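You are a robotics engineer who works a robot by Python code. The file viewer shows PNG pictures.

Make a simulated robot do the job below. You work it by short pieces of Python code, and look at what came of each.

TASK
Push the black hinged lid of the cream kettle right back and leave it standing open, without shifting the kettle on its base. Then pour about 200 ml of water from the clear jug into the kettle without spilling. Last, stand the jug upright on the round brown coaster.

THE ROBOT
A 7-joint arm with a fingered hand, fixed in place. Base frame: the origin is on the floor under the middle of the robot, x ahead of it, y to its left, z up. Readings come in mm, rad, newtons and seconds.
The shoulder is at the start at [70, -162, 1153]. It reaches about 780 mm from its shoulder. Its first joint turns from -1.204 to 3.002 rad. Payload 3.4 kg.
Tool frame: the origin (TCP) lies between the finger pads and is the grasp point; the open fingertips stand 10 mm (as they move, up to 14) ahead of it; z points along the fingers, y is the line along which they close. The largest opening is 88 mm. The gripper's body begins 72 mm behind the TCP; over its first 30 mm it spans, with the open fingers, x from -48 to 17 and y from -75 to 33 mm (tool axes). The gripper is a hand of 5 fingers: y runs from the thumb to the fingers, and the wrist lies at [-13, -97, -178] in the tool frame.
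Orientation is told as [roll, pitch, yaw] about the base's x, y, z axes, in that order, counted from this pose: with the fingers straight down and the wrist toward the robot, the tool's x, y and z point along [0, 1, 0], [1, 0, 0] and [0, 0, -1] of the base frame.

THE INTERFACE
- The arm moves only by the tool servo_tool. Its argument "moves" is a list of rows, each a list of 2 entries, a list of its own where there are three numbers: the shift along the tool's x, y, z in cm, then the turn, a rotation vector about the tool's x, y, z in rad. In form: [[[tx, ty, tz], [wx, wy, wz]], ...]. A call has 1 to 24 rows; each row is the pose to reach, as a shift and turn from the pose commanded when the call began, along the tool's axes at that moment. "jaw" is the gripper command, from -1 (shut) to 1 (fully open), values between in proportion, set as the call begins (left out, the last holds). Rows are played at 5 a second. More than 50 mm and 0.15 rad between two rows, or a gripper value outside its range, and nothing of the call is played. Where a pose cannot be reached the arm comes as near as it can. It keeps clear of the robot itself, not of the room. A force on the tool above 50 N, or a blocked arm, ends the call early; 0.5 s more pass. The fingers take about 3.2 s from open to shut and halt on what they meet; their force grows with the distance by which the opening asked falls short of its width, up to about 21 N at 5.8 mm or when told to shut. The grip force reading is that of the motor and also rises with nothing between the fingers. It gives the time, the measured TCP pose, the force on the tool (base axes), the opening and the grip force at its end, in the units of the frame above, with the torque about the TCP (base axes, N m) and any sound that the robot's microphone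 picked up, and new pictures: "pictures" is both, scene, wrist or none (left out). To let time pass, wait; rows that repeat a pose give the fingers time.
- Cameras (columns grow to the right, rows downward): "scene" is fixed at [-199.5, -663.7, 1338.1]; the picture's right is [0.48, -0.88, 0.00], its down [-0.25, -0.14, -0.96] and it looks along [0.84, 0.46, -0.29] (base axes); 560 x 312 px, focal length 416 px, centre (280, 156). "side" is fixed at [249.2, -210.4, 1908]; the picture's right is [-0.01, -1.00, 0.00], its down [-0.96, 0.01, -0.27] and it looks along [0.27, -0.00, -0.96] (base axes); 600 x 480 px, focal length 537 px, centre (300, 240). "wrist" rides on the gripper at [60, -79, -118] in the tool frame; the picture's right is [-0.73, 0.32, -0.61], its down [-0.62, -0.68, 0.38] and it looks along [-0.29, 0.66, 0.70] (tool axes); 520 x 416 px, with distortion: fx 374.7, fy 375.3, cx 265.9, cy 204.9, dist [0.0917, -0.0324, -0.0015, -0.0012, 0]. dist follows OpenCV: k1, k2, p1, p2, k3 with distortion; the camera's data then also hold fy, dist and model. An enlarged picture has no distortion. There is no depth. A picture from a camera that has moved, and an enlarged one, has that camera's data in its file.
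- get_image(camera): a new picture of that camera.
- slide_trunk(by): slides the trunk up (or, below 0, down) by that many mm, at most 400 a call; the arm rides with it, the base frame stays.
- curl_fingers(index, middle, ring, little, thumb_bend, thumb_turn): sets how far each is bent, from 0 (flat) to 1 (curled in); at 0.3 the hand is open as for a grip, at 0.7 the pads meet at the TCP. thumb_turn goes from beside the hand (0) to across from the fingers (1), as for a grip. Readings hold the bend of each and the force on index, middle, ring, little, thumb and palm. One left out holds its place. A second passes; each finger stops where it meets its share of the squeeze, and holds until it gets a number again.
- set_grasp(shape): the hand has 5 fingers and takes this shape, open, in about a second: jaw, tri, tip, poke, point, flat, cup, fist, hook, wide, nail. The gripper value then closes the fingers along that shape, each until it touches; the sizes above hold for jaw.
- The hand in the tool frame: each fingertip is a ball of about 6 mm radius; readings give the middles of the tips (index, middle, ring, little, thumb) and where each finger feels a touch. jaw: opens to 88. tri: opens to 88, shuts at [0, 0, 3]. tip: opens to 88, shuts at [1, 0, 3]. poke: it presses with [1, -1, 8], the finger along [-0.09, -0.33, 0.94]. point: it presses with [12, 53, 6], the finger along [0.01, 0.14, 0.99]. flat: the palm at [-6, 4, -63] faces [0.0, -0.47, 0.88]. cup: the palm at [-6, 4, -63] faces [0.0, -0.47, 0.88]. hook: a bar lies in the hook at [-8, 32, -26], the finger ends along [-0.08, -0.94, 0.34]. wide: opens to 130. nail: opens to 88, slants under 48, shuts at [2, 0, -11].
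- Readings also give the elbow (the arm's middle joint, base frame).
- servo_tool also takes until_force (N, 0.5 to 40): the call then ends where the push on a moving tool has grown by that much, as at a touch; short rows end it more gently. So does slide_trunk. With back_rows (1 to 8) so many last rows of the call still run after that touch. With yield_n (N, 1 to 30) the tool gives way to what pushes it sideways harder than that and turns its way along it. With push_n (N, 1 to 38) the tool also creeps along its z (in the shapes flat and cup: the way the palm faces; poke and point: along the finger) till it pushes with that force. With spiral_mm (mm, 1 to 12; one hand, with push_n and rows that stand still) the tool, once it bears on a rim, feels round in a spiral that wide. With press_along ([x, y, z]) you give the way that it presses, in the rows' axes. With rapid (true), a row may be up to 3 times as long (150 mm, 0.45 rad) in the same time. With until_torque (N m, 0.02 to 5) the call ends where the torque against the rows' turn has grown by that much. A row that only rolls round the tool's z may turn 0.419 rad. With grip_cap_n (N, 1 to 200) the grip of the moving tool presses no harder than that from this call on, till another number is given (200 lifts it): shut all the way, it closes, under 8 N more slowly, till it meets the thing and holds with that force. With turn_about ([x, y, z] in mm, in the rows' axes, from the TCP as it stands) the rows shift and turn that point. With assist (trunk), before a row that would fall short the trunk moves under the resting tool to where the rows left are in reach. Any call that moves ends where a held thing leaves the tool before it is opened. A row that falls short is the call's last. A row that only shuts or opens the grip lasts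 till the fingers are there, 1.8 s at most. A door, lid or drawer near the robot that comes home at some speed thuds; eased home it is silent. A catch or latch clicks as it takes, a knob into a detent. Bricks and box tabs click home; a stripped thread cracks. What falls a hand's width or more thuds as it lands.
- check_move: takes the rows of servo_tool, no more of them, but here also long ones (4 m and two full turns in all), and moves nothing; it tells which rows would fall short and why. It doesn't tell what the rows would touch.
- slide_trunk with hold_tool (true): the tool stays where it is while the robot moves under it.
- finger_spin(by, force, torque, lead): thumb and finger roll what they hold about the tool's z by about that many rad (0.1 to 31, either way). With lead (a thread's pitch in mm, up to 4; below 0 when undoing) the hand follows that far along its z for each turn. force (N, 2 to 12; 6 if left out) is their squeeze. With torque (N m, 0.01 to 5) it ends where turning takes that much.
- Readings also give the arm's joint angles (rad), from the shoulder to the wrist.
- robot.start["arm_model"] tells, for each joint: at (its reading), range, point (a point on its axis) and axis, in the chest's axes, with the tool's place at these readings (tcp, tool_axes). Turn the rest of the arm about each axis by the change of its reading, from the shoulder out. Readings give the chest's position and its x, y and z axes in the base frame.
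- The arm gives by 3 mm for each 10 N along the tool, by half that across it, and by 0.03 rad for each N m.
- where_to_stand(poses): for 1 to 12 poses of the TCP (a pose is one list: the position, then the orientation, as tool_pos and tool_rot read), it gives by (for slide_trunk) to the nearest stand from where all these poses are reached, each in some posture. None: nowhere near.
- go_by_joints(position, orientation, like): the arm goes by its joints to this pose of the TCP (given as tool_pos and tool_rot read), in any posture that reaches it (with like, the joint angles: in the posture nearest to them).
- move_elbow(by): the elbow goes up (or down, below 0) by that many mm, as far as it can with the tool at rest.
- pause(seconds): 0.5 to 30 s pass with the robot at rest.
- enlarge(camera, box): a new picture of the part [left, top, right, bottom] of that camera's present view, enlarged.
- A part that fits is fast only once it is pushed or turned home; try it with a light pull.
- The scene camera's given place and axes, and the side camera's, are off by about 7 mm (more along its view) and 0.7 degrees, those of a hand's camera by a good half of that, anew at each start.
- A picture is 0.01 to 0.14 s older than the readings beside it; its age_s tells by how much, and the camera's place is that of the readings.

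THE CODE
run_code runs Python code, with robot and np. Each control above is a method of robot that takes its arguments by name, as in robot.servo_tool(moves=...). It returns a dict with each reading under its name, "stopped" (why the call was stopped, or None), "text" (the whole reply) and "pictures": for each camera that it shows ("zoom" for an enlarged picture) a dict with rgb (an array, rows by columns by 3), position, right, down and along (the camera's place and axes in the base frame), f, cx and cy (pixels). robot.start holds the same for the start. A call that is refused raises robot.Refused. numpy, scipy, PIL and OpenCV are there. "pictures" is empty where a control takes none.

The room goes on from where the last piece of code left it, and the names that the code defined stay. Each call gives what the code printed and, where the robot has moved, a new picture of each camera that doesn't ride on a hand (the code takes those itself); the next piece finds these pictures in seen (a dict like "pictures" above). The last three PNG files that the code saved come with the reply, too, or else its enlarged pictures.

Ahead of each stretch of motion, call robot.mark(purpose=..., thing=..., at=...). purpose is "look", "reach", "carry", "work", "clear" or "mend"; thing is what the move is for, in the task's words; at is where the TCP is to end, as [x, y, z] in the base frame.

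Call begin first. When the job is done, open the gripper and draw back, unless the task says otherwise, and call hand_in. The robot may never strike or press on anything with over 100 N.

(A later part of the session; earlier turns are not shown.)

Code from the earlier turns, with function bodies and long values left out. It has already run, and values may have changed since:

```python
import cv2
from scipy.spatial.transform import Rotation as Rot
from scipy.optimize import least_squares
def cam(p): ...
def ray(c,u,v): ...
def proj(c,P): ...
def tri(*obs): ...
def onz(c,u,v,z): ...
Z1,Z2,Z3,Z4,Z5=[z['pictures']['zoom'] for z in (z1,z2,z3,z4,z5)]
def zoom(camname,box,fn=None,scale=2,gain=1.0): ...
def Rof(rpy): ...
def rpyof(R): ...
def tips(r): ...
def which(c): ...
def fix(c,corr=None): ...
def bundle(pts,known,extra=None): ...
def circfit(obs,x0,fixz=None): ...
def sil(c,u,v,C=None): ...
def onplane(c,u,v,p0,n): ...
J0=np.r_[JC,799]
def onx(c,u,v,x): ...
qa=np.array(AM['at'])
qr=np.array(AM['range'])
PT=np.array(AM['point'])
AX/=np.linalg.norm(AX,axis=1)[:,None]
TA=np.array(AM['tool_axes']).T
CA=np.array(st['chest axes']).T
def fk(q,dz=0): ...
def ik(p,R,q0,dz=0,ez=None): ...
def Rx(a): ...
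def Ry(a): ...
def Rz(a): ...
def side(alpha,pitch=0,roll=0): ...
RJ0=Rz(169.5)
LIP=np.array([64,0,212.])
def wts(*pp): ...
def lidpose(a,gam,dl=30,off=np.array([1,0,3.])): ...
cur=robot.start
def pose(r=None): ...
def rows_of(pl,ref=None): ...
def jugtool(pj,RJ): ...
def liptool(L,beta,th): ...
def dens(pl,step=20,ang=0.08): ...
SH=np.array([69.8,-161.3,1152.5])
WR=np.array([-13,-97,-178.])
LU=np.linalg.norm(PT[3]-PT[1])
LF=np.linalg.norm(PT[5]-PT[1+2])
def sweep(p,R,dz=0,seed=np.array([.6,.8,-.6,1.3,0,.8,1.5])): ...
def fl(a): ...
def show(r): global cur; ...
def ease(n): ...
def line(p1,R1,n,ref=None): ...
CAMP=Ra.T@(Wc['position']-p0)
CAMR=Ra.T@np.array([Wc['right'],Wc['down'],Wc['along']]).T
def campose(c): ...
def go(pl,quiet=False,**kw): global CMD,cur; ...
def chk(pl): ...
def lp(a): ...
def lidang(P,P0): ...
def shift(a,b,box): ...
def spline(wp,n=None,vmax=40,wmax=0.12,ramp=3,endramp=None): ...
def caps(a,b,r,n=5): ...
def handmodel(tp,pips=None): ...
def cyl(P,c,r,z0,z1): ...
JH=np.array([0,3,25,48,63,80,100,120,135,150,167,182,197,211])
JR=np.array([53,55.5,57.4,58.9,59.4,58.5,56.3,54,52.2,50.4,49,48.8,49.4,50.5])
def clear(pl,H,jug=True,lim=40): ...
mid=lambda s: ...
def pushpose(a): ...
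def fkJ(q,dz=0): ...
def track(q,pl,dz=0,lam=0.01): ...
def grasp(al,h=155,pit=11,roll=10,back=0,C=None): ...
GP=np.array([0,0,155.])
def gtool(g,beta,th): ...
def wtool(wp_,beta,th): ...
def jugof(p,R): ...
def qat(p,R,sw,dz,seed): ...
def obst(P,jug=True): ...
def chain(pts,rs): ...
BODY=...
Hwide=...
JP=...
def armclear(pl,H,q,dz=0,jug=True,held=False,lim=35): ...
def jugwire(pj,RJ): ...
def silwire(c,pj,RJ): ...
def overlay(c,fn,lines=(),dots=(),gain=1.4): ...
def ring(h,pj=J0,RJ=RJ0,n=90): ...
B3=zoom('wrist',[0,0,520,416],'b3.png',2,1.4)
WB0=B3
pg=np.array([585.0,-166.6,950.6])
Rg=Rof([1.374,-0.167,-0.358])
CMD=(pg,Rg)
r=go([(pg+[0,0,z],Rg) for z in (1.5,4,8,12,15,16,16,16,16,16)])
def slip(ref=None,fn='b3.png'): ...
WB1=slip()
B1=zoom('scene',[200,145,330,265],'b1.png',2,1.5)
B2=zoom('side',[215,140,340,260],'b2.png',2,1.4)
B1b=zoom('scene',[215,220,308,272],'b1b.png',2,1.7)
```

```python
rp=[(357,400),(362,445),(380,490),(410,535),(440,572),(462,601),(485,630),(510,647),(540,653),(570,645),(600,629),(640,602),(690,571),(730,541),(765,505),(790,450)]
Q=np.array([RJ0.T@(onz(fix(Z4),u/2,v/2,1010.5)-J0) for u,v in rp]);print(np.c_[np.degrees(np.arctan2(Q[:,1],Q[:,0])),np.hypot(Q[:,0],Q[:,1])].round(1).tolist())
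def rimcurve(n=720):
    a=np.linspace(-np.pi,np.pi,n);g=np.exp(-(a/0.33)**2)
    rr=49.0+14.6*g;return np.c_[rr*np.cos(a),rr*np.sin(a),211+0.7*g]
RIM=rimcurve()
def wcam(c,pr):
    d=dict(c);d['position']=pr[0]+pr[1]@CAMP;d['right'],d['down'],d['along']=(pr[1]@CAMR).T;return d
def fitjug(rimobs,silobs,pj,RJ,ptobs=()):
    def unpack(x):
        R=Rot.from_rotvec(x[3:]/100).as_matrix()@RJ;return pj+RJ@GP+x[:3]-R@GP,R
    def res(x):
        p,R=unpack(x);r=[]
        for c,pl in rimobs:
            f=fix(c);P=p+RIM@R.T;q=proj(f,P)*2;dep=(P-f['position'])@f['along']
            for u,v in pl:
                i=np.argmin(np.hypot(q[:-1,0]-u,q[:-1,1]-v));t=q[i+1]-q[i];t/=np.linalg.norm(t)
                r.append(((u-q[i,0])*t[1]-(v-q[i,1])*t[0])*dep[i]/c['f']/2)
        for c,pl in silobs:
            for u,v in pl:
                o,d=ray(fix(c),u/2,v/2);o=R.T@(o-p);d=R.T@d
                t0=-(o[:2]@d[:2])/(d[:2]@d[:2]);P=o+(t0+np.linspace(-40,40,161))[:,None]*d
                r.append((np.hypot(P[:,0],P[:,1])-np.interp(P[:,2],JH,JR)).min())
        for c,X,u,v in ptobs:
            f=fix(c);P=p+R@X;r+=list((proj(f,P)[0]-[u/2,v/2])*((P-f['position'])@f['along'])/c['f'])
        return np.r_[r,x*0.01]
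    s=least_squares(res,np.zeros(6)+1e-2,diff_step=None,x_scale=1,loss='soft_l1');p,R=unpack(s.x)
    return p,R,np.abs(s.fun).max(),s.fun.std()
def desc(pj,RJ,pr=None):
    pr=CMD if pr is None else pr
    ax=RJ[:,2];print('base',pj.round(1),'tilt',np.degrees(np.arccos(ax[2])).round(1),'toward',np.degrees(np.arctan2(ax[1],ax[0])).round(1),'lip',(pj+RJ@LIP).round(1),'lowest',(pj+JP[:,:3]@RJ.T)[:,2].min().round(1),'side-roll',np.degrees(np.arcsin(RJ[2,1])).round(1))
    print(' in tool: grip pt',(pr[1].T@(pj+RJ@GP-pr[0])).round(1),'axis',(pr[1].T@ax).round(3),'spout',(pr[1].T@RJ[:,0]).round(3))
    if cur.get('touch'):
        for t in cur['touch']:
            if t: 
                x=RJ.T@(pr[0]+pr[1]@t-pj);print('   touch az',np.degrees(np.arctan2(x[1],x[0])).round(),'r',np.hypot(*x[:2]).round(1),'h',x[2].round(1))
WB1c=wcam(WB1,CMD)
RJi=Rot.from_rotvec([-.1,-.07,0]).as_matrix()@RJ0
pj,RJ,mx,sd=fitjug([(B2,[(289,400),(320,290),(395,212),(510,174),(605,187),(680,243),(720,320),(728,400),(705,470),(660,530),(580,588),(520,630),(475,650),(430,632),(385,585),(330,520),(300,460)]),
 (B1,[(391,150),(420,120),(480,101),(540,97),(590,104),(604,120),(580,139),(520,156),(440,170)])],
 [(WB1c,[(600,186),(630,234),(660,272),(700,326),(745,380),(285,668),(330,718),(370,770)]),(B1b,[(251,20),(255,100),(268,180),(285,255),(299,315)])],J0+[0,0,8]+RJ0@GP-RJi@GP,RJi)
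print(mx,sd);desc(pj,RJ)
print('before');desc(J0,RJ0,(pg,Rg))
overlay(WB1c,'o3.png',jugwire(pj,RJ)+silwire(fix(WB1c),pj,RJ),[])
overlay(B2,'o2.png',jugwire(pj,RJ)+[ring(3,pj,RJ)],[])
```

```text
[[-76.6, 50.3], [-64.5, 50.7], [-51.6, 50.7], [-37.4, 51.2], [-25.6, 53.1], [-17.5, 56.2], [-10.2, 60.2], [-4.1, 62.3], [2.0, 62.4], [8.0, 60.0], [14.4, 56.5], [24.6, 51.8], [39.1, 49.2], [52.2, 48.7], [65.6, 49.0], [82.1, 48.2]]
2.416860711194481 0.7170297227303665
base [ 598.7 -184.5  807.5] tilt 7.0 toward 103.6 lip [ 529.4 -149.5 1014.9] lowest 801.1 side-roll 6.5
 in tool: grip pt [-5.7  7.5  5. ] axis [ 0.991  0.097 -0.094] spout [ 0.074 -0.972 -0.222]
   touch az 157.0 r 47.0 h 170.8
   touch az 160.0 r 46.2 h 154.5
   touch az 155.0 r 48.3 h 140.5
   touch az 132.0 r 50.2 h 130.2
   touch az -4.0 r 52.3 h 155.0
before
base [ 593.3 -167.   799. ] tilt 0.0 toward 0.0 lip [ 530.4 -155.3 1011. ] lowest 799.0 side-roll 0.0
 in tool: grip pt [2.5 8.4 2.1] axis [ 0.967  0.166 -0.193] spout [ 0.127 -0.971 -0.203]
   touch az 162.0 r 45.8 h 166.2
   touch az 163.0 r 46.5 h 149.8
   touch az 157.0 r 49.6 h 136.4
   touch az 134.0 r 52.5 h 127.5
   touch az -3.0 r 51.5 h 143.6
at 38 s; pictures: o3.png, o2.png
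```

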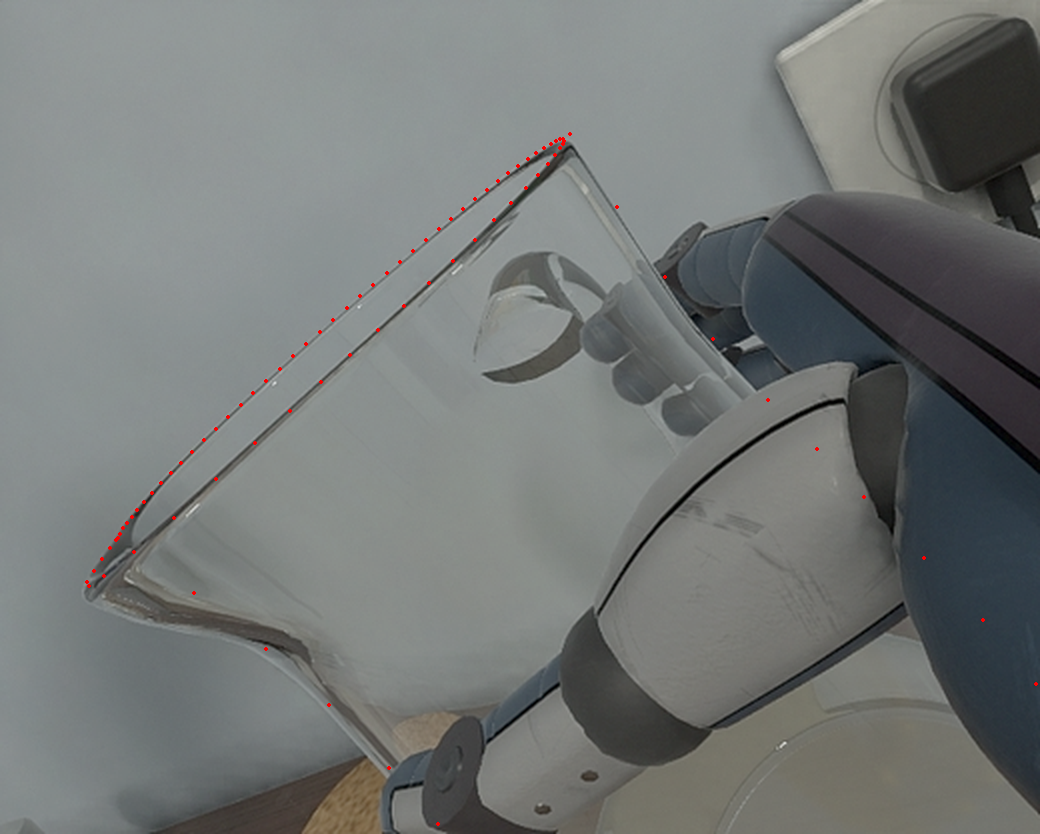

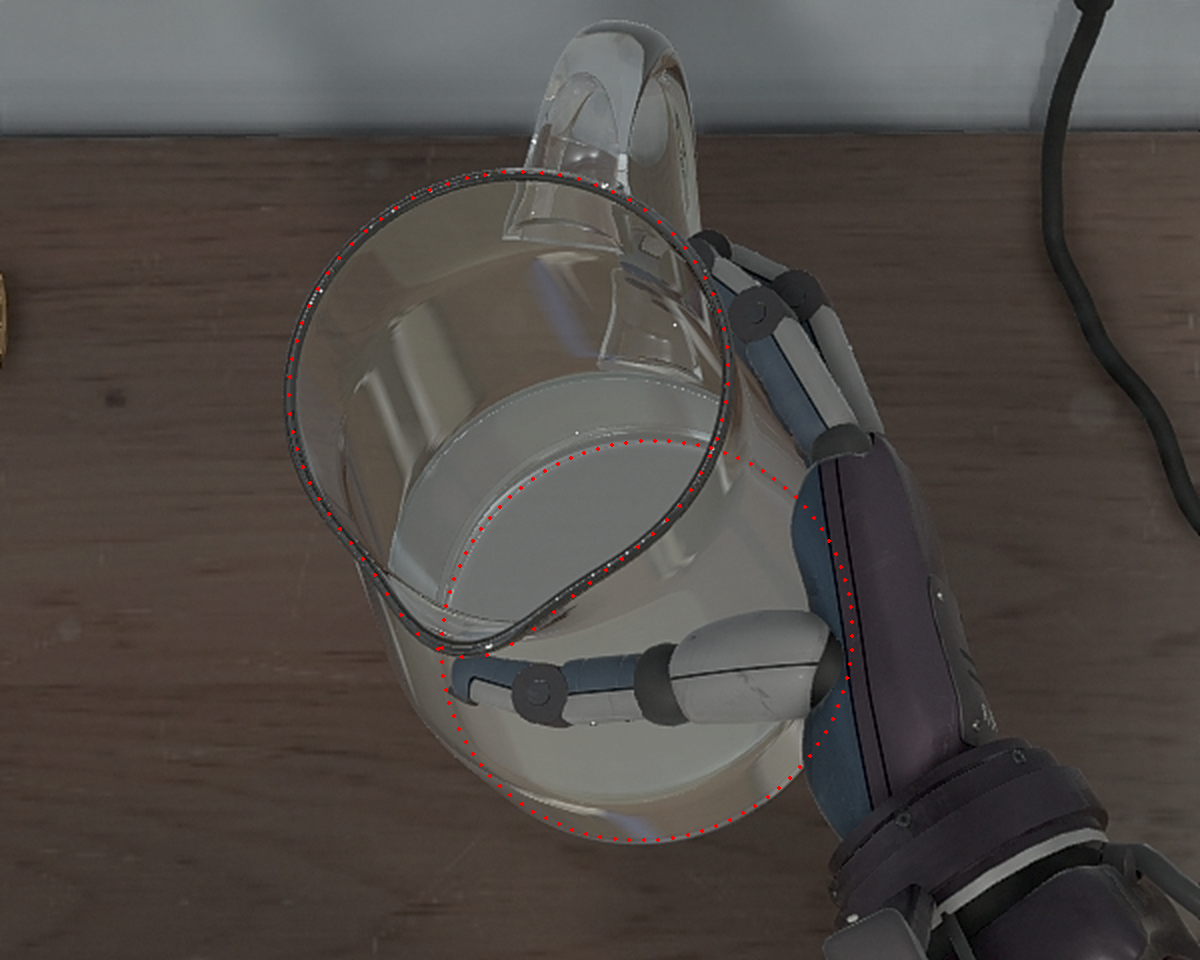

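```python
PJ1,RJ1=pj.copy(),RJ.copy()
BAR=np.array([-12,17,-49.]);BJ=np.array([-105,0,140.])
def hookrel(dl):
    s=np.array([0,-np.sin(np.radians(dl)),np.cos(np.radians(dl))]);u=np.array([1.,0,0])
    Rtj=np.c_[s,np.cross(u,s),u]      # jug axes in the tool frame
    return BJ-Rtj.T@BAR,Rtj.T
def wrapq(a): return (a+np.pi)%(2*np.pi)-np.pi
def allq(p,R,sw,dz):
    sh=SH+[0,0,dz];wv=p+R@WR-sh;d=np.linalg.norm(wv)
    if d>LU+LF-2: return []
    n=wv/d;a=(LU**2-LF**2+d*d)/(2*d);h=np.sqrt(max(LU**2-a*a,0))
    dn=np.array([0,0,-1.])+n[2]*n;dn/=np.linalg.norm(dn);ou=np.cross(dn,n)
    E=a*n+h*(np.cos(np.radians(sw))*dn+np.sin(np.radians(sw))*ou)
    def frame(u,f):
        u=u/np.linalg.norm(u);k=np.cross(u,f);k/=np.linalg.norm(k);return np.c_[u,k,np.cross(u,k)]
    u0=PT[3]-PT[1];f0=PT[5]-PT[3];u=CA.T@E;f=CA.T@(wv-E)
    R123=frame(u,f)@frame(u0,f0).T
    ang=lambda a,b:np.arccos(a@b/np.linalg.norm(a)/np.linalg.norm(b))
    d4=ang(u,f)-ang(u0,f0);R4=cv2.Rodrigues(AX[3]*d4)[0]
    R567=(R123@R4).T@CA.T@R@TA.T
    def dec(Rm,a1,a2,a3):
        out=[];A=a1@a3;B=a1@np.cross(a2,a3);c=np.clip(a1@Rm@a3/np.hypot(A,B),-1,1)
        for sg in (1,-1):
            t2=np.arctan2(B,A)+sg*np.arccos(c);R2=cv2.Rodrigues(a2*t2)[0];v=R2@a3;w=Rm@a3
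            t1=np.arctan2(a1@np.cross(v,w),v@w-(a1@v)*(a1@w));R3=(cv2.Rodrigues(a1*t1)[0]@R2).T@Rm
            out.append([t1,t2,np.arctan2(a3@np.cross(a2,R3@a2),a2@R3@a2)])
        return out
    return [(wrapq(qa+np.r_[s3,d4,w3]),E+sh) for s3 in dec(R123,*AX[:3]) for w3 in dec(R567,*AX[4:])]
def marg(q): return np.minimum(q-qr[:,0],qr[:,1]-q).min()
qq,E=allq(*CMD,75,0)[0];print(qq,fk(qq)[0],CMD[0])
def table(p,R,dzs=(0,100,200,290),sws=range(-60,181,15)):
    for dz in dzs:
        row=[]
        for sw in sws:
            c=[(marg(q),q) for q,E in allq(p,R,sw,dz)]
            if c and max(m for m,q in c)>0: row.append(f'{sw}:{max(m for m,q in c):.2f}')
        print('    dz',dz,' '.join(row))
for dl in (-15,0,20,45,60):
    ph,Rh=hookrel(dl)
    for be,th in ((20,60),(20,85)):
        RJ=Rz(be)@Ry(th);pj=np.array([485,-423,1050.])-RJ@LIP;p,R=pj+RJ@ph,RJ@Rh
        print(dl,be,th,'wrist',(p+R@WR).round());table(p,R)
```

```text
[-2.554  2.17   2.327  1.676  0.071  0.029  2.316] [ 584.892 -166.727  966.108] [ 585.  -166.6  966.6]
-15 20 60 wrist [ 248. -428. 1293.]
    dz 0 90:0.23 105:0.39 120:0.22 135:0.06
    dz 100 75:0.10 90:0.33 105:0.36 120:0.36 135:0.26 150:0.11 180:0.12
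    dz 200 60:0.03 75:0.23 90:0.37 105:0.37 120:0.37 135:0.37 165:0.22 180:0.23
    dz 290 45:0.07 60:0.23 75:0.39 90:0.25 105:0.21 120:0.49 135:0.29 165:0.44 180:0.27
-15 20 85 wrist [ 364. -385. 1366.]
    dz 0 120:0.05 135:0.09 180:0.05
    dz 100 120:0.21 135:0.22 150:0.03 180:0.03
    dz 200 105:0.10 120:0.33 135:0.37 150:0.17
    dz 290 105:0.17 120:0.40 135:0.50 150:0.30 165:0.11
0 20 60 wrist [ 247. -388. 1272.]
    dz 0 90:0.16 105:0.31 120:0.24 135:0.06
    dz 100 75:0.01 90:0.21 105:0.21 120:0.21 135:0.21 150:0.13 180:0.15
    dz 200 60:0.03 75:0.16 90:0.26 105:0.26 120:0.26 135:0.17 165:0.24 180:0.12
    dz 290 15:0.04 30:0.11 45:0.19 60:0.27 75:0.35 90:0.35 105:0.09 120:0.38 135:0.07 165:0.28 180:0.17
0 20 85 wrist [ 353. -350. 1341.]
    dz 0 120:0.07 135:0.10
    dz 100 120:0.15 135:0.22 150:0.03
    dz 200 120:0.19 135:0.38 150:0.17
    dz 290 -60:0.11 105:0.04 120:0.21 135:0.39 150:0.29 165:0.09
20 20 60 wrist [ 256. -345. 1231.]
    dz 0 105:0.08 120:0.15 135:0.14 180:0.01
    dz 100 105:0.02 120:0.11 135:0.11 150:0.06 165:0.04 180:0.10
    dz 200 -60:0.10 -45:0.15 -30:0.11 -15:0.08 0:0.05 15:0.02 30:0.00 105:0.02 120:0.04 135:0.02 165:0.14 180:0.06
    dz 290 -60:0.06 -45:0.07 -30:0.14 -15:0.24 0:0.38 15:0.38 30:0.34 45:0.28 60:0.23 75:0.17 90:0.12 105:0.08 120:0.05
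20 20 85 wrist [ 344. -313. 1294.]
    dz 0 -60:0.06 135:0.13
    dz 100 -60:0.08 135:0.12 150:0.05
    dz 200 -60:0.01 -45:0.12 -30:0.01 135:0.04 150:0.19
    dz 290 -45:0.06 -30:0.18 -15:0.13 0:0.00 150:0.12 165:0.07
45 20 60 wrist [ 282. -314. 1169.]
    dz 0 -60:0.11 -45:0.11 -30:0.11
    dz 100 -60:0.01 -45:0.09 -30:0.16 -15:0.16 0:0.16 15:0.05
    dz 200 -45:0.01 -30:0.11 -15:0.24 0:0.34 15:0.34 30:0.20 45:0.04
    dz 290 -45:0.00 -30:0.08 -15:0.20 0:0.35 15:0.52 30:0.39 45:0.21 60:0.03
45 20 85 wrist [ 343. -292. 1223.]
    dz 0 -60:0.03 -45:0.17 -30:0.14
    dz 100 -45:0.08 -30:0.24 -15:0.18 0:0.00
    dz 200 -45:0.02 -30:0.15 -15:0.32 0:0.26 15:0.08
    dz 290 -45:0.00 -30:0.12 -15:0.27 0:0.44 15:0.28 30:0.10
60 20 60 wrist [ 305. -309. 1130.]
    dz 0 -60:0.04 -45:0.15 -30:0.17 -15:0.17 0:0.17 15:0.01
    dz 100 -45:0.05 -30:0.17 -15:0.27 0:0.27 15:0.25 30:0.06
    dz 200 -45:0.00 -30:0.10 -15:0.24 0:0.40 15:0.43 30:0.21 45:0.00
    dz 290 -45:0.03 -30:0.12 -15:0.23 0:0.38 15:0.48 30:0.28 45:0.07
60 20 85 wrist [ 348. -293. 1178.]
    dz 0 -60:0.00 -45:0.14 -30:0.30 -15:0.30 0:0.13
    dz 100 -45:0.06 -30:0.20 -15:0.33 0:0.33 15:0.15
    dz 200 -45:0.01 -30:0.14 -15:0.29 0:0.47 15:0.33 30:0.12
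    dz 290 -45:0.02 -30:0.13 -15:0.27 0:0.43 15:0.41 30:0.20 45:0.00
at 38 s; pictures: none, as the robot has not moved
```

```python
Rrel=RJ1.T@CMD[1];prel=RJ1.T@(CMD[0]-PJ1)
JC2=np.array([590,-82.]);AZ2=128
RJs=Rz(AZ2);pjs=np.r_[JC2,799]
EDGE=np.array([0,-53,0.])
def rock(a,lift=0):   # jug leaning by a degrees on its low base edge
    R=RJs@Rx(a);return pjs+RJs@EDGE-R@EDGE+[0,0,lift],R
print(RJ1[:,2],rock(6.5)[1][:,2])
tr=spline([CMD,(CMD[0]+[0,4,9],Rz(-1)@CMD[1]),jugtool(*rock(6.5,12))],vmax=10,wmax=.06,ramp=3,endramp=3)
up=[(CMD[0]+[0,0,z],CMD[1]) for z in (1.5,4.5,8)]
e=jugtool(*rock(6.5,11));tr=up+line(*e,18,ref=(CMD[0]+[0,0,10],CMD[1]))
dn=[jugtool(*rock(6.5,0)),jugtool(*rock(0,0))]
Hgrip=handmodel(cur['fingertips'])
armclear(tr[::2]+dn,Hgrip,cur['joint angles'],jug=False,held=True)
ph,Rh=hookrel(45)
def htool(pj,RJ): return pj+RJ@ph,RJ@Rh
def hlip(L,be,th):
    RJ=Rz(be)@Ry(th);return htool(np.array(L,float)-RJ@LIP,RJ)
phk,Rhk=htool(pjs,RJs);print('hook',phk,phk+Rhk@WR)
print('coaster');pcc=htool(np.array([688,42,804.]),Rz(105));print(pcc[0]+pcc[1]@WR);table(*pcc,dzs=(-50,0,50))
print(chk(tr[2::3]+dn+[(dn[-1][0]-65*dn[-1][1][:,2],dn[-1][1]),(phk+[-10,-50,25],Rz(-20)@Rhk),(phk,Rhk)])['text'])
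```

```text
[-0.029  0.119  0.992] [0.089 0.07  0.994]
0 [ 585. -167.  968.] [ 0.61  0.98 -0.85  1.68  0.64  0.03  1.77] [ 194. -407. 1009.] 0  arm{'bmug': 34} JUG{'table': 4}
1 [ 585. -167.  975.] [ 0.62  0.99 -0.85  1.69  0.64  0.02  1.77] [ 194. -408. 1012.] 0  JUG{'table': 10}
2 [ 585. -163.  977.] [ 0.56  0.96 -0.75  1.72  0.63 -0.05  1.75] [ 190. -402.  999.] 0  JUG{'table': 12}
3 [ 587. -154.  976.] [ 0.43  0.84 -0.55  1.79  0.53 -0.21  1.72] [ 183. -381.  965.] 0  JUG{'table': 12}
4 [ 588. -140.  976.] [ 0.34  0.67 -0.39  1.86  0.36 -0.39  1.73] [ 177. -344.  926.] 0  arm{'bmug': 35} JUG{'table': 12}
5 [ 590. -124.  976.] [ 0.29  0.48 -0.29  1.92  0.15 -0.56  1.73] [ 175. -295.  893.] 0  arm{'bmug': 26} JUG{'table': 12}
6 [ 592. -108.  976.] [ 0.26  0.28 -0.25  1.96 -0.08 -0.68  1.74] [ 174. -241.  871.] 0  arm{'bmug': 30} JUG{'table': 12}
7 [594. -92. 976.] [ 0.25  0.11 -0.24  1.96 -0.3  -0.75  1.75] [ 172. -187.  861.] 0  JUG{'table': 11}
8 [596. -78. 976.] [ 0.24 -0.04 -0.23  1.94 -0.5  -0.78  1.77] [ 170. -142.  860.] 0  arm{'glass': 34} JUG{'table': 11}
9 [597. -69. 976.] [ 0.24 -0.14 -0.23  1.91 -0.65 -0.78  1.8 ] [ 168. -111.  863.] 0  arm{'glass': 31} JUG{'table': 11}
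10 [597. -65. 976.] [ 0.24 -0.18 -0.22  1.9  -0.71 -0.78  1.81] [ 168. -101.  864.] 0  arm{'glass': 30} JUG{'table': 11}
11 [597. -65. 965.] [ 0.22 -0.18 -0.22  1.88 -0.73 -0.74  1.84] [ 163. -100.  863.] 0  arm{'glass': 23} JUG{'table': 0}
12 [583. -77. 959.] [ 0.14 -0.18 -0.17  1.9  -0.78 -0.59  1.96] [ 139. -100.  856.] 0  hand{'glass': 24} arm{'glass': 10} JUG{'table': 0}
hook [ 643.743 -114.035  951.   ] [ 525.773 -278.886  938.   ]
coaster
[ 551.949 -114.139  943.   ]
    dz -50 -30:0.08 -15:0.21 0:0.34 15:0.47 30:0.58 45:0.69 60:0.22 75:0.45 90:0.52 105:0.68 120:0.40 135:0.14
    dz 0 -45:0.01 -30:0.11 -15:0.22 0:0.34 15:0.45 30:0.56 45:0.63 60:0.72 75:0.76 90:0.77 105:0.68 120:0.41 135:0.15
    dz 50 -60:0.02 -45:0.08 -30:0.16 -15:0.25 0:0.34 15:0.43 30:0.51 45:0.58 60:0.63 75:0.66 90:0.67 105:0.65 120:0.41 135:0.15
every row is in reach
fingertips at the last pose, as now bent (base frame): [[700.0, -125.0, 953.0], [700.0, -122.0, 940.0], [700.0, -125.0, 926.0], [694.0, -141.0, 914.0], [596.0, -107.0, 949.0]]
at 38 s; pictures: scene, side
```

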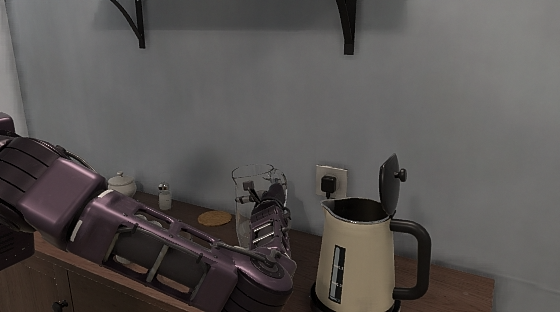

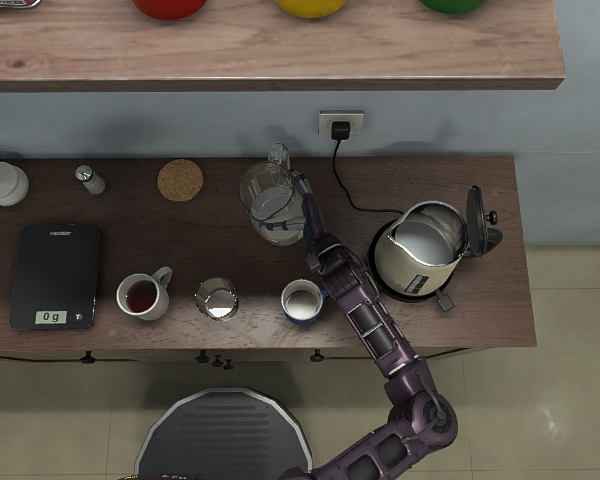

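```python
robot.mark(purpose='mend',thing='clear jug',at=fl(e[0]))
p0,Ra=CMD
r=go([(p0+[0,0,z],Ra) for z in (1,3.5,6.5,9,10,10,10)])
WB2=slip(WB1)
```

```text
stopped None
clock 39.9
tool_pos [584.1, -167.8, 976.9]
tool_rot [1.37, -0.166, -0.356]
force [1.0, -0.1, -13.8]
wrist_torque [0.11, 0.19, 0.02]
opening 102.2
grip_force 21.2
finger forces [8.3, 6.0, 4.8, 1.4, 17.6, 0.0]
fingertips [[2.2, 57.0, -4.7], [-9.7, 57.2, -1.3], [-24.5, 57.6, -4.3], [-39.2, 52.9, -18.3], [-2.7, -47.9, 0.8]]
bend [0.26, 0.25, 0.25, 0.22, 0.38, 0.99]
joint angles [0.609, 0.995, -0.827, 1.717, 0.641, -0.005, 1.766]
elbow [191.2, -408.2, 1014.3]
chest position [2.5, -2.6, 1152.1]
** mean force [-0.09, -0.28, -13.11]
** touch [[4.4, 54.6, -4.6], [-9.9, 53.9, -1.3], [-24.9, 52.7, -3.8], [-39.0, 44.6, -22.0], [-1.1, -44.1, -4.0]]
** joints allow a turn about the tool's z of [2.269, -1.396]
   meas-cmd [-0.9 -1.2  0.3] [-0.003  0.002  0.001]
slip px: spout [-0.  -1.6] rim [ 2.7 -0.3] handle [ 0.4 -1.3]
at 40 s; pictures: scene, side, b3.png
```

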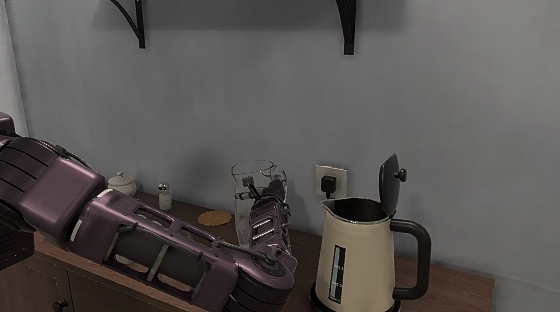

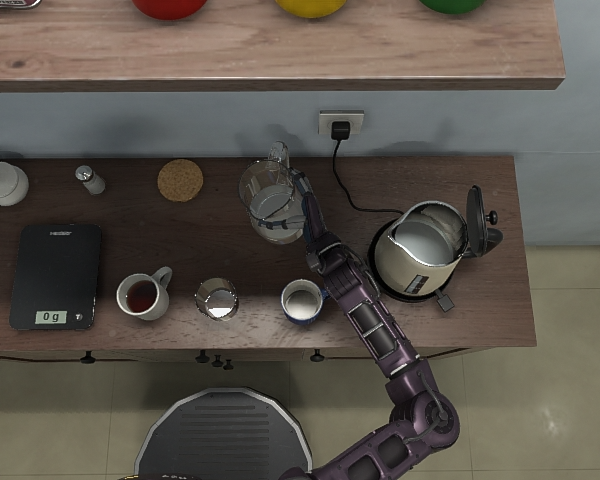

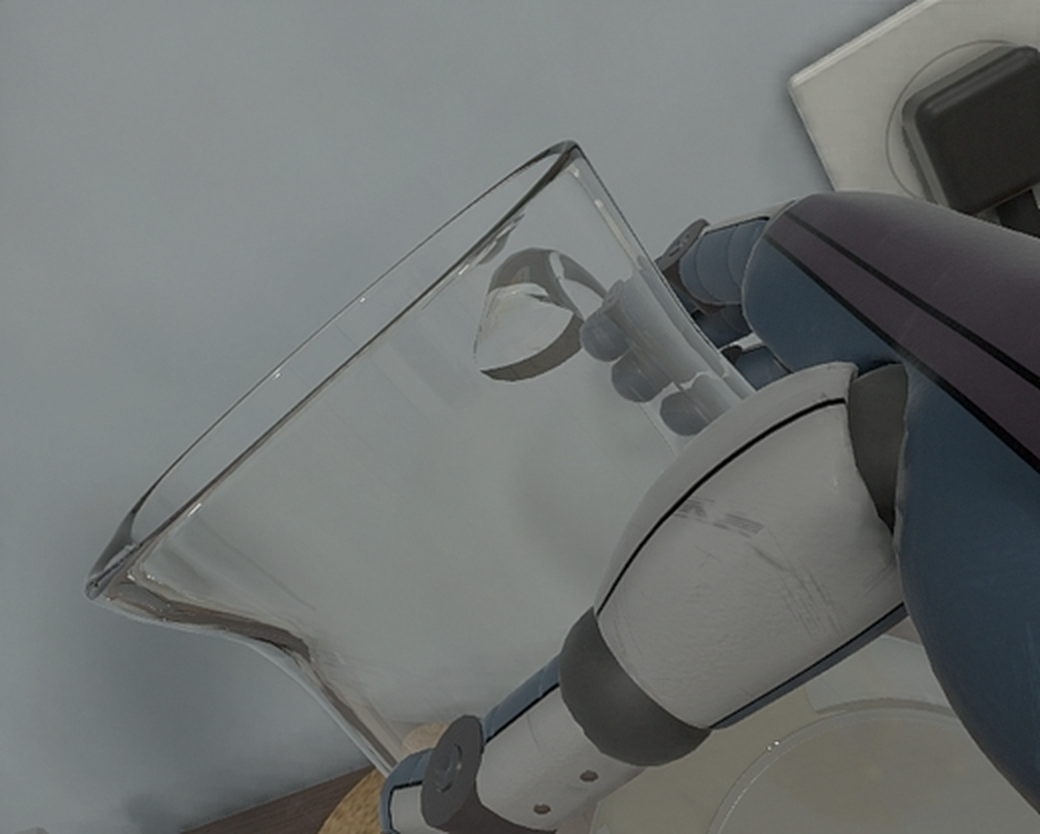

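```python
e=jugtool(*rock(6.5,9))
r=go(line(*e,19),quiet=True)
print(r['stopped'],r['force'],r['finger forces'],r['joint angles'],r['elbow'])
WB3=slip(WB2)
if r['stopped'] is None:
    PIN=np.array([0,9,157.])
    def pin(a,l=0):
        p,R=rock(a,l);return p+R@PIN
    pl=[(e[0]+pin(a,l)-pin(6.5,9),e[1]) for a,l in [(6.5,7.5),(6.5,5),(6.5,2.5),(6.3,0),(5.5,-1),(4.4,-1.5),(3.2,-2),(2,-2),(1,-2),(.3,-2),(0,-2)]]
    r=go(pl)
B2=zoom('side',[150,125,330,275],'b2.png',2,1.4)
B1=zoom('scene',[165,145,305,265],'b1.png',2,1.5)
```

```text
meas-cmd [0.3 0.4 0.3] [-0.002 -0.004  0.002]
None [0.4, 0.3, -13.6] [7.4, 6.5, 5.8, 2.1, 17.3, 0.0] [0.304, 0.047, -0.436, 1.909, -0.738, -0.96, 2.089] [187.2, -163.3, 866.7]
slip px: spout [0.8 2.8] rim [-0.9  2. ] handle [-0.2  1.9]
stopped None
clock 46.4
tool_pos [581.6, -76.9, 958.3]
tool_rot [1.37, -0.123, -1.109]
force [-0.3, -0.1, -5.7]
wrist_torque [0.28, 0.06, 0.01]
opening 101.5
grip_force 20.6
finger forces [7.3, 7.5, 4.9, 0.0, 16.4, 0.0]
fingertips [[3.8, 58.3, -4.8], [-10.2, 56.9, -1.4], [-23.9, 57.1, -3.5], [-37.2, 51.9, -18.9], [-0.2, -48.0, 1.1]]
bend [0.24, 0.25, 0.25, 0.26, 0.38, 0.98]
joint angles [0.318, 0.227, -0.579, 1.944, -0.74, -1.056, 2.29]
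elbow [188.7, -215.4, 871.8]
chest position [0.9, -2.4, 1151.6]
** touch [[6.1, 56.7, -4.6], [-10.0, 54.0, -1.0], [-23.5, 53.2, -1.9], None, [-0.4, -43.7, -1.5]]
** joints allow a turn about the tool's z of [0.698, -5.76]
   meas-cmd [-1.2 -0.5  1.7] [ 0.001 -0.006  0.003]
at 46 s; pictures: scene, side, b3.png, b2.png, b1.png
```

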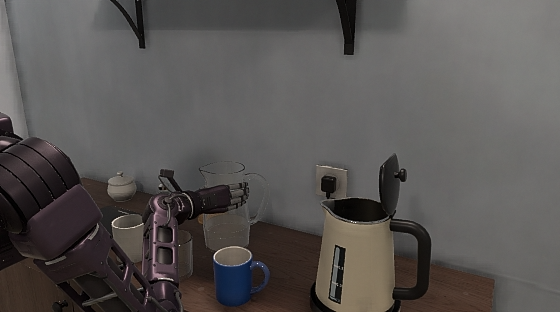

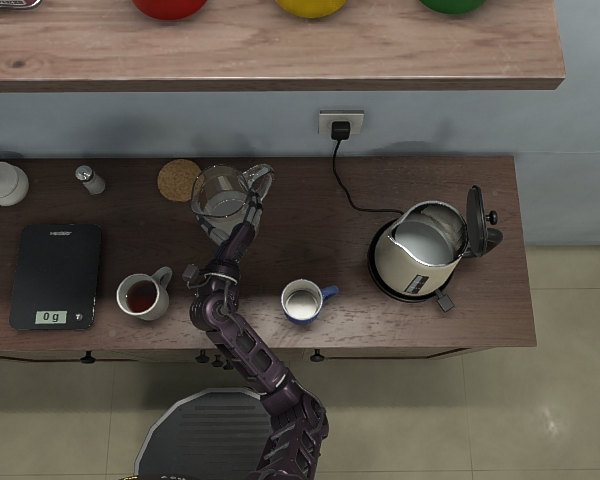

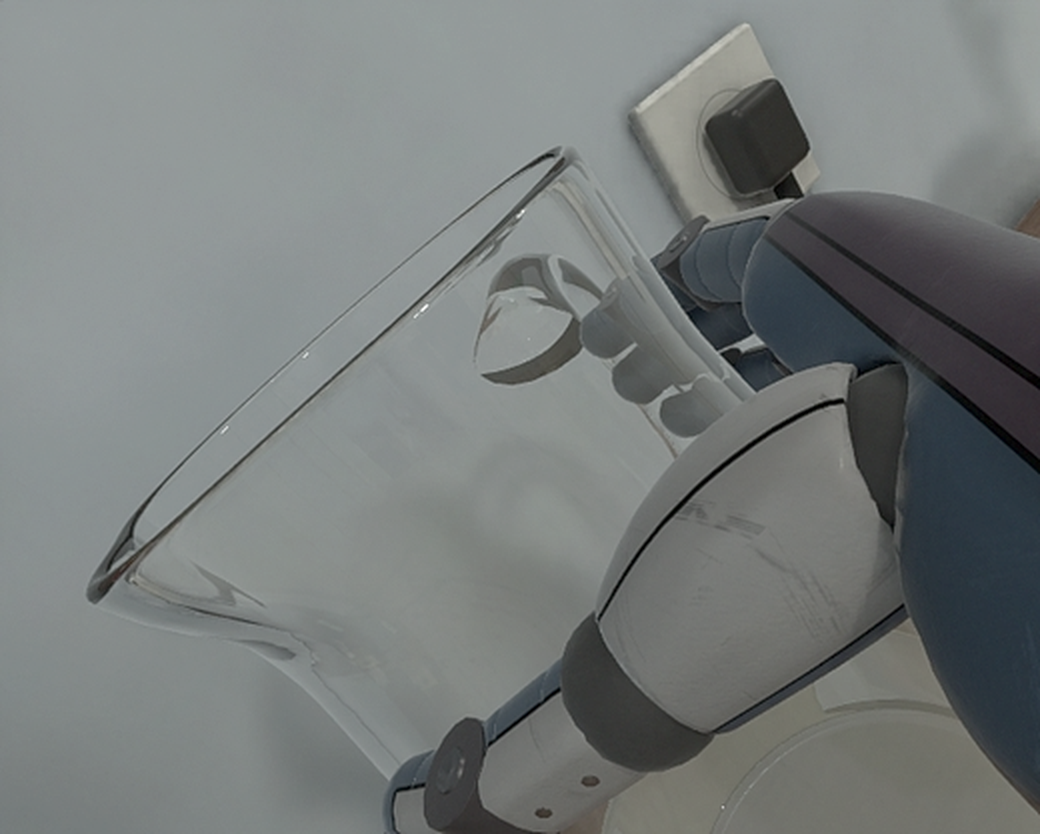

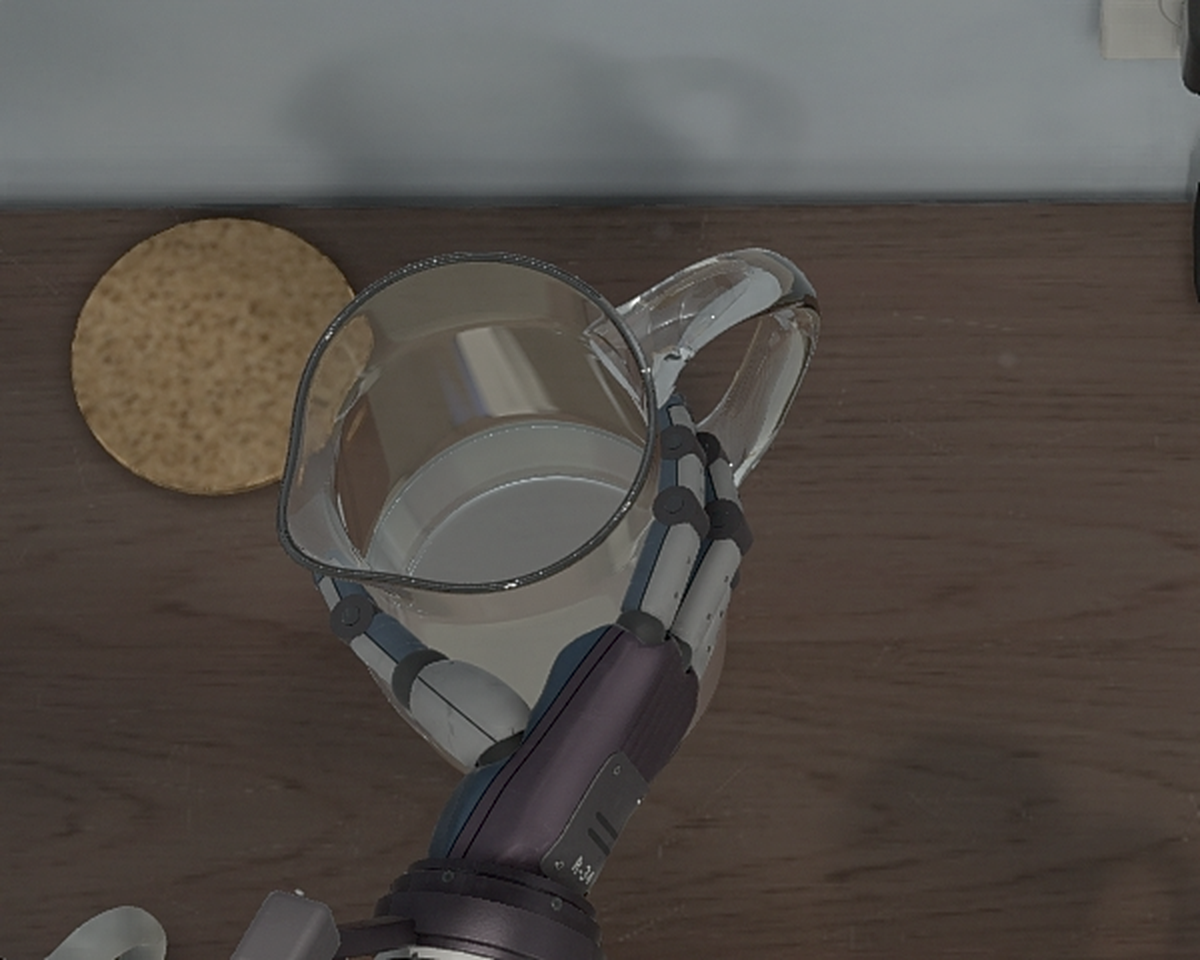

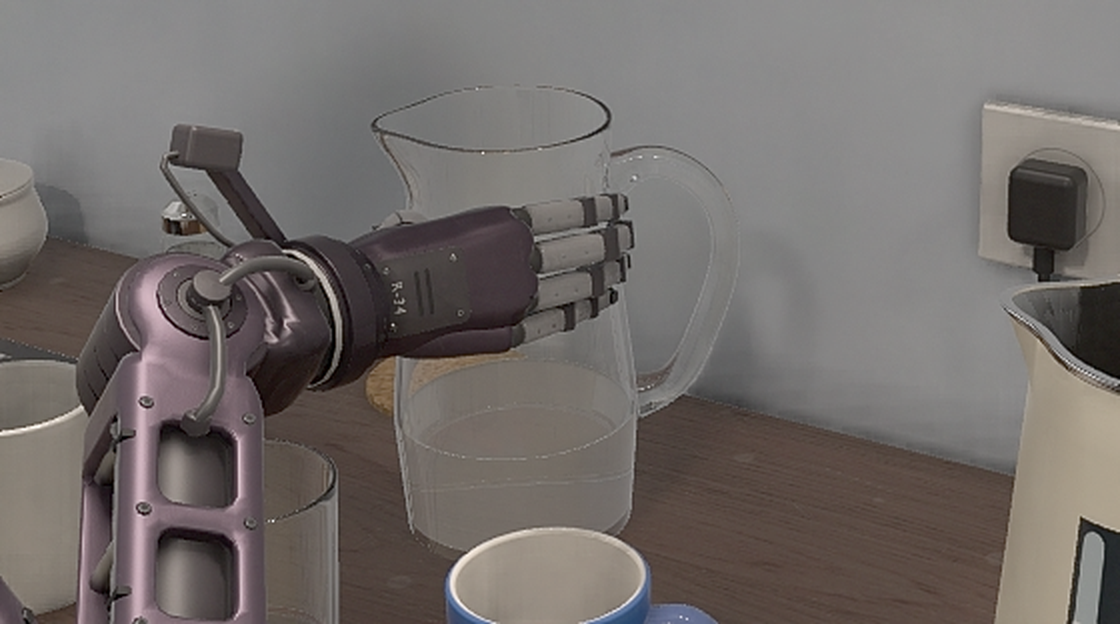

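```python
pj,RJ,mx,sd=fitjug([(B2,[(297,420),(310,365),(350,310),(420,267),(485,256),(560,275),(620,325),(650,395),(643,470),(595,540),(515,584),(440,585),(370,577),(315,566),(285,540),(285,490)]),
 (B1,[(400,109),(450,92),(510,85),(570,91),(606,110),(590,135),(540,148),(480,151),(420,142),(385,132)])],
 [(B1,[(395,400),(397,440),(403,490),(408,525),(636,440),(633,490),(630,340)])],pjs,RJs)
print(mx,sd);desc(pj,RJ)
HB=zoom('scene',[215,168,325,230],'hb.png',2,1.5)
print('outer',[(RJ.T@(onplane(fix(B1),u/2,v/2,pj,RJ[:,1])-pj))[[0,2]].round().tolist() for u,v in [(620,150),(660,146),(700,163),(727,200),(738,250),(731,310),(710,360),(680,395),(645,415)]])
print('inner',[(RJ.T@(onplane(fix(B1),u/2,v/2,pj,RJ[:,1])-pj))[[0,2]].round().tolist() for u,v in [(640,178),(665,176),(690,190),(708,220),(713,255),(706,295),(688,335),(665,368)]])
```

```text
1.0519804147319167 0.4240619327220872
base [591.  -79.6 799.4] tilt 0.3 toward 124.2 lip [ 551.5  -27.7 1011. ] lowest 799.1 side-roll 0.0
 in tool: grip pt [-1.7  5.3  6.3] axis [ 0.972  0.115 -0.204] spout [ 0.071 -0.975 -0.21 ]
   touch az 159.0 r 50.7 h 170.7
   touch az 159.0 r 49.9 h 154.0
   touch az 155.0 r 51.4 h 141.0
   touch az -2.0 r 49.6 h 152.2
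outer [[-55.0, 191.0], [-74.0, 192.0], [-93.0, 183.0], [-106.0, 163.0], [-111.0, 136.0], [-107.0, 105.0], [-97.0, 78.0], [-81.0, 60.0], [-64.0, 51.0]]
inner [[-64.0, 177.0], [-76.0, 177.0], [-88.0, 169.0], [-97.0, 153.0], [-99.0, 134.0], [-95.0, 113.0], [-86.0, 93.0], [-74.0, 76.0]]
at 46 s; pictures: hb.png
```

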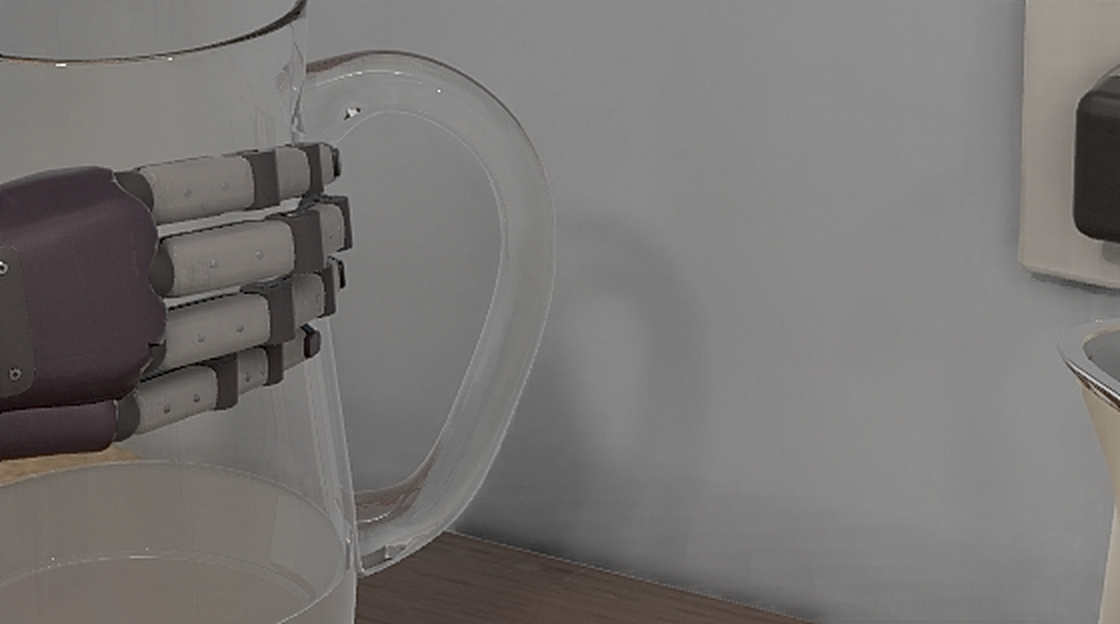

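```python
JC=np.array([590.6,-79.2]);AZ=127.3;J0b=np.r_[JC,799];RJb=Rz(AZ);hd=-RJb[:,0]
HC=[(52,182),(62,184),(75,184.5),(90.5,176),(101.5,158),(104.5,146),(105,135),(104,122),(101,109),(97,97),(91.5,85),(77,68),(64,60)]
JP=np.array([[r*np.cos(a),r*np.sin(a),h,0] for h,r in zip(JH,JR) for a in np.linspace(0,2*np.pi,24,endpoint=False)]+[[63,0,211,2],[55,0,197,2]]+[[-r,0,h,9] for r,h in HC])
_ob=obst
def obst(P,jug=True):
    o=_ob(P,jug)
    if jug:
        Hh=J0b+np.array([[-r,0,h] for r,h in HC])@RJb.T
        o['handle']=np.linalg.norm(P[:,None]-Hh[None],axis=2).min(1)-10
    return o
BAR=np.array([-12,11,-51.]);BJ=np.array([-104.5,0,128.])
def hookrel(dl,sup=10):
    s=np.array([0,-np.sin(np.radians(dl)),np.cos(np.radians(dl))]);u=np.array([1.,0,0])
    R=Ry(-sup)@np.c_[s,np.cross(u,s),u].T
    return BJ-R@BAR,R
def hookpose(dl,back=0,up=0,sup=10):
    p,R=hookrel(dl,sup);R=RJb@R;return J0b+RJb@p-back*R@[0,-.47,.88]+[0,0,up],R
ph,Rh=hookrel(32)
Hhook=np.array(BODY+chain([(10,25,-67),(7,53,-42),(6,46,-21),(5,31,-13)],[8,7,6])+chain([(-8,30,-69),(-8,55,-40),(-9,45,-16),(-9,28,-10)],[8,7,6])
 +chain([(-24,28,-71),(-24,54,-42),(-23,44,-18),(-23,28,-12)],[8,7,6])+chain([(-39,22,-76),(-39,46,-54),(-38,40,-34),(-38,26,-28)],[8,7,6])+chain([(5,-25,-85),(25,-15,-70),(36,0,-55),(41,12,-45)],[15,9,7.5]))
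p0,Ra=CMD
mid1=(p0-42*Ra[:,2]+[0,-8,14],Rz(4)@Ra)
stop2=hookpose(66,62,52,3)
rel=[(p0+[0,0,-1.5],Ra)]*3+spline([(p0+[0,0,-1.5],Ra),mid1,(np.array([556,-150,985.]),side(46,6,-3)),stop2],vmax=22,wmax=.1,ramp=3,endramp=2)
armclear(rel,Hwide,cur['joint angles'])
print()
app=spline([stop2,hookpose(52,34,22,7),hookpose(32,4)],vmax=14,wmax=.07,ramp=2,endramp=3)
q_=track(cur['joint angles'],rel)[-1][0]
armclear(app,Hhook,q_)
print([(p+R@WR).round() for p,R in (stop2,app[-1])])
print(chk(rel[4::3]+[stop2]+app[2::3]+[hookpose(32)])['text'])
```

```text
0 [583. -76. 955.] [ 0.32  0.23 -0.58  1.93 -0.74 -1.05  2.3 ] [ 188. -216.  871.] 0  hand{'glass': 31, 'jug': 3, 'handle': 15} arm{'glass': 23}
1 [583. -76. 955.] [ 0.32  0.23 -0.58  1.93 -0.74 -1.05  2.3 ] [ 188. -216.  871.] 0  hand{'glass': 31, 'jug': 3, 'handle': 15} arm{'glass': 23}
2 [583. -76. 955.] [ 0.32  0.23 -0.58  1.93 -0.74 -1.05  2.3 ] [ 188. -216.  871.] 0  hand{'glass': 31, 'jug': 3, 'handle': 15} arm{'glass': 23}
3 [580. -78. 957.] [ 0.31  0.24 -0.57  1.94 -0.73 -1.05  2.29] [ 186. -218.  871.] 0  hand{'glass': 33, 'jug': 6, 'handle': 17} arm{'glass': 25}
4 [572. -82. 962.] [ 0.3   0.26 -0.57  1.99 -0.7  -1.07  2.27] [ 182. -226.  870.] 0  hand{'jug': 14, 'handle': 25} arm{'glass': 31}
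5 [559. -90. 970.] [ 0.28  0.3  -0.56  2.07 -0.66 -1.09  2.24] [ 175. -239.  871.] 0  hand{'jug': 23}
6 [ 545. -102.  979.] [ 0.25  0.38 -0.53  2.16 -0.57 -1.08  2.22] [ 166. -261.  875.] 0 
7 [ 540. -119.  985.] [ 0.22  0.49 -0.48  2.2  -0.44 -0.99  2.25] [ 156. -295.  886.] 0 
8 [ 543. -133.  986.] [ 0.21  0.59 -0.44  2.18 -0.33 -0.85  2.3 ] [ 150. -323.  900.] 0 
9 [ 551. -146.  985.] [ 0.22  0.67 -0.41  2.11 -0.22 -0.69  2.34] [ 149. -345.  915.] 0 
10 [ 567. -157.  985.] [ 0.26  0.74 -0.42  2.   -0.12 -0.51  2.37] [ 156. -360.  931.] 0 
11 [ 586. -165.  985.] [ 0.34  0.77 -0.47  1.89 -0.03 -0.38  2.38] [ 170. -368.  944.] 0  hand{'jug': 30} arm{'bmug': 34}
12 [ 606. -169.  986.] [ 0.44  0.79 -0.54  1.77  0.05 -0.28  2.39] [ 188. -371.  957.] 0  hand{'jug': 21} arm{'bmug': 33}
13 [ 627. -172.  987.] [ 0.54  0.8  -0.63  1.65  0.11 -0.19  2.39] [ 207. -371.  970.] 0  hand{'jug': 15} arm{'bmug': 35}
14 [ 648. -174.  989.] [ 0.66  0.8  -0.74  1.52  0.18 -0.09  2.4 ] [ 227. -369.  984.] 0  hand{'jug': 13, 'handle': 33}
15 [ 663. -174.  990.] [ 0.75  0.79 -0.84  1.41  0.22 -0.01  2.42] [ 243. -365.  996.] 0  hand{'wall': 26, 'jug': 15, 'handle': 23}
16 [ 668. -175.  990.] [ 0.79  0.78 -0.88  1.37  0.23  0.03  2.44] [ 249. -364. 1000.] 0  hand{'wall': 21, 'plug': 33, 'jug': 16, 'handle': 20}

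0 [ 668. -173.  988.] [ 0.8   0.78 -0.9   1.36  0.23  0.05  2.44] [ 250. -364. 1002.] 0  hand{'handle': 34}
1 [ 668. -166.  982.] [ 0.84  0.78 -0.97  1.31  0.25  0.12  2.47] [ 256. -362. 1007.] 0  hand{'handle': 28}
2 [ 668. -158.  974.] [ 0.89  0.77 -1.06  1.24  0.26  0.22  2.51] [ 264. -358. 1012.] 0  hand{'handle': 22}
3 [ 667. -151.  968.] [ 0.93  0.75 -1.14  1.17  0.25  0.32  2.56] [ 272. -353. 1016.] 0  hand{'handle': 18}
4 [ 665. -144.  962.] [ 0.96  0.73 -1.2   1.1   0.24  0.42  2.61] [ 280. -347. 1019.] 0  hand{'handle': 13} arm{'kettle': 35, 'bmug': 33}
5 [ 662. -138.  958.] [ 0.99  0.7  -1.25  1.02  0.22  0.52  2.65] [ 287. -340. 1021.] 0  hand{'handle': 10} arm{'kettle': 34, 'bmug': 32}
6 [ 658. -133.  954.] [ 1.01  0.67 -1.29  0.94  0.2   0.62  2.69] [ 294. -332. 1022.] 0  hand{'handle': 9} arm{'kettle': 33, 'bmug': 31}
7 [ 654. -129.  952.] [ 1.03  0.64 -1.32  0.86  0.18  0.73  2.73] [ 300. -323. 1022.] 0  hand{'handle': 8} arm{'kettle': 34, 'bmug': 30}
8 [ 650. -124.  949.] [ 1.05  0.6  -1.35  0.77  0.17  0.84  2.76] [ 307. -312. 1022.] 0  hand{'handle': 7} arm{'bmug': 28}
9 [ 645. -121.  948.] [ 1.06  0.56 -1.36  0.68  0.15  0.94  2.78] [ 314. -302. 1022.] 0  hand{'jug': 35, 'handle': 9} arm{'bmug': 27}
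10 [ 643. -119.  947.] [ 1.07  0.53 -1.37  0.62  0.14  1.    2.79] [ 318. -294. 1022.] 0  hand{'jug': 31, 'handle': 6} arm{'bmug': 27}
11 [ 642. -118.  947.] [ 1.07  0.52 -1.38  0.6   0.14  1.02  2.8 ] [ 319. -291. 1022.] 0  hand{'jug': 30, 'handle': 5} arm{'bmug': 27}
[array([ 498., -284.,  978.]), array([ 560., -301.,  917.])]
every row is in reach
fingertips at the last pose, as now bent (base frame): [[699.0, -114.0, 946.0], [695.0, -109.0, 933.0], [694.0, -109.0, 918.0], [689.0, -124.0, 904.0], [592.0, -119.0, 952.0]]
at 46 s; pictures: scene, side
```

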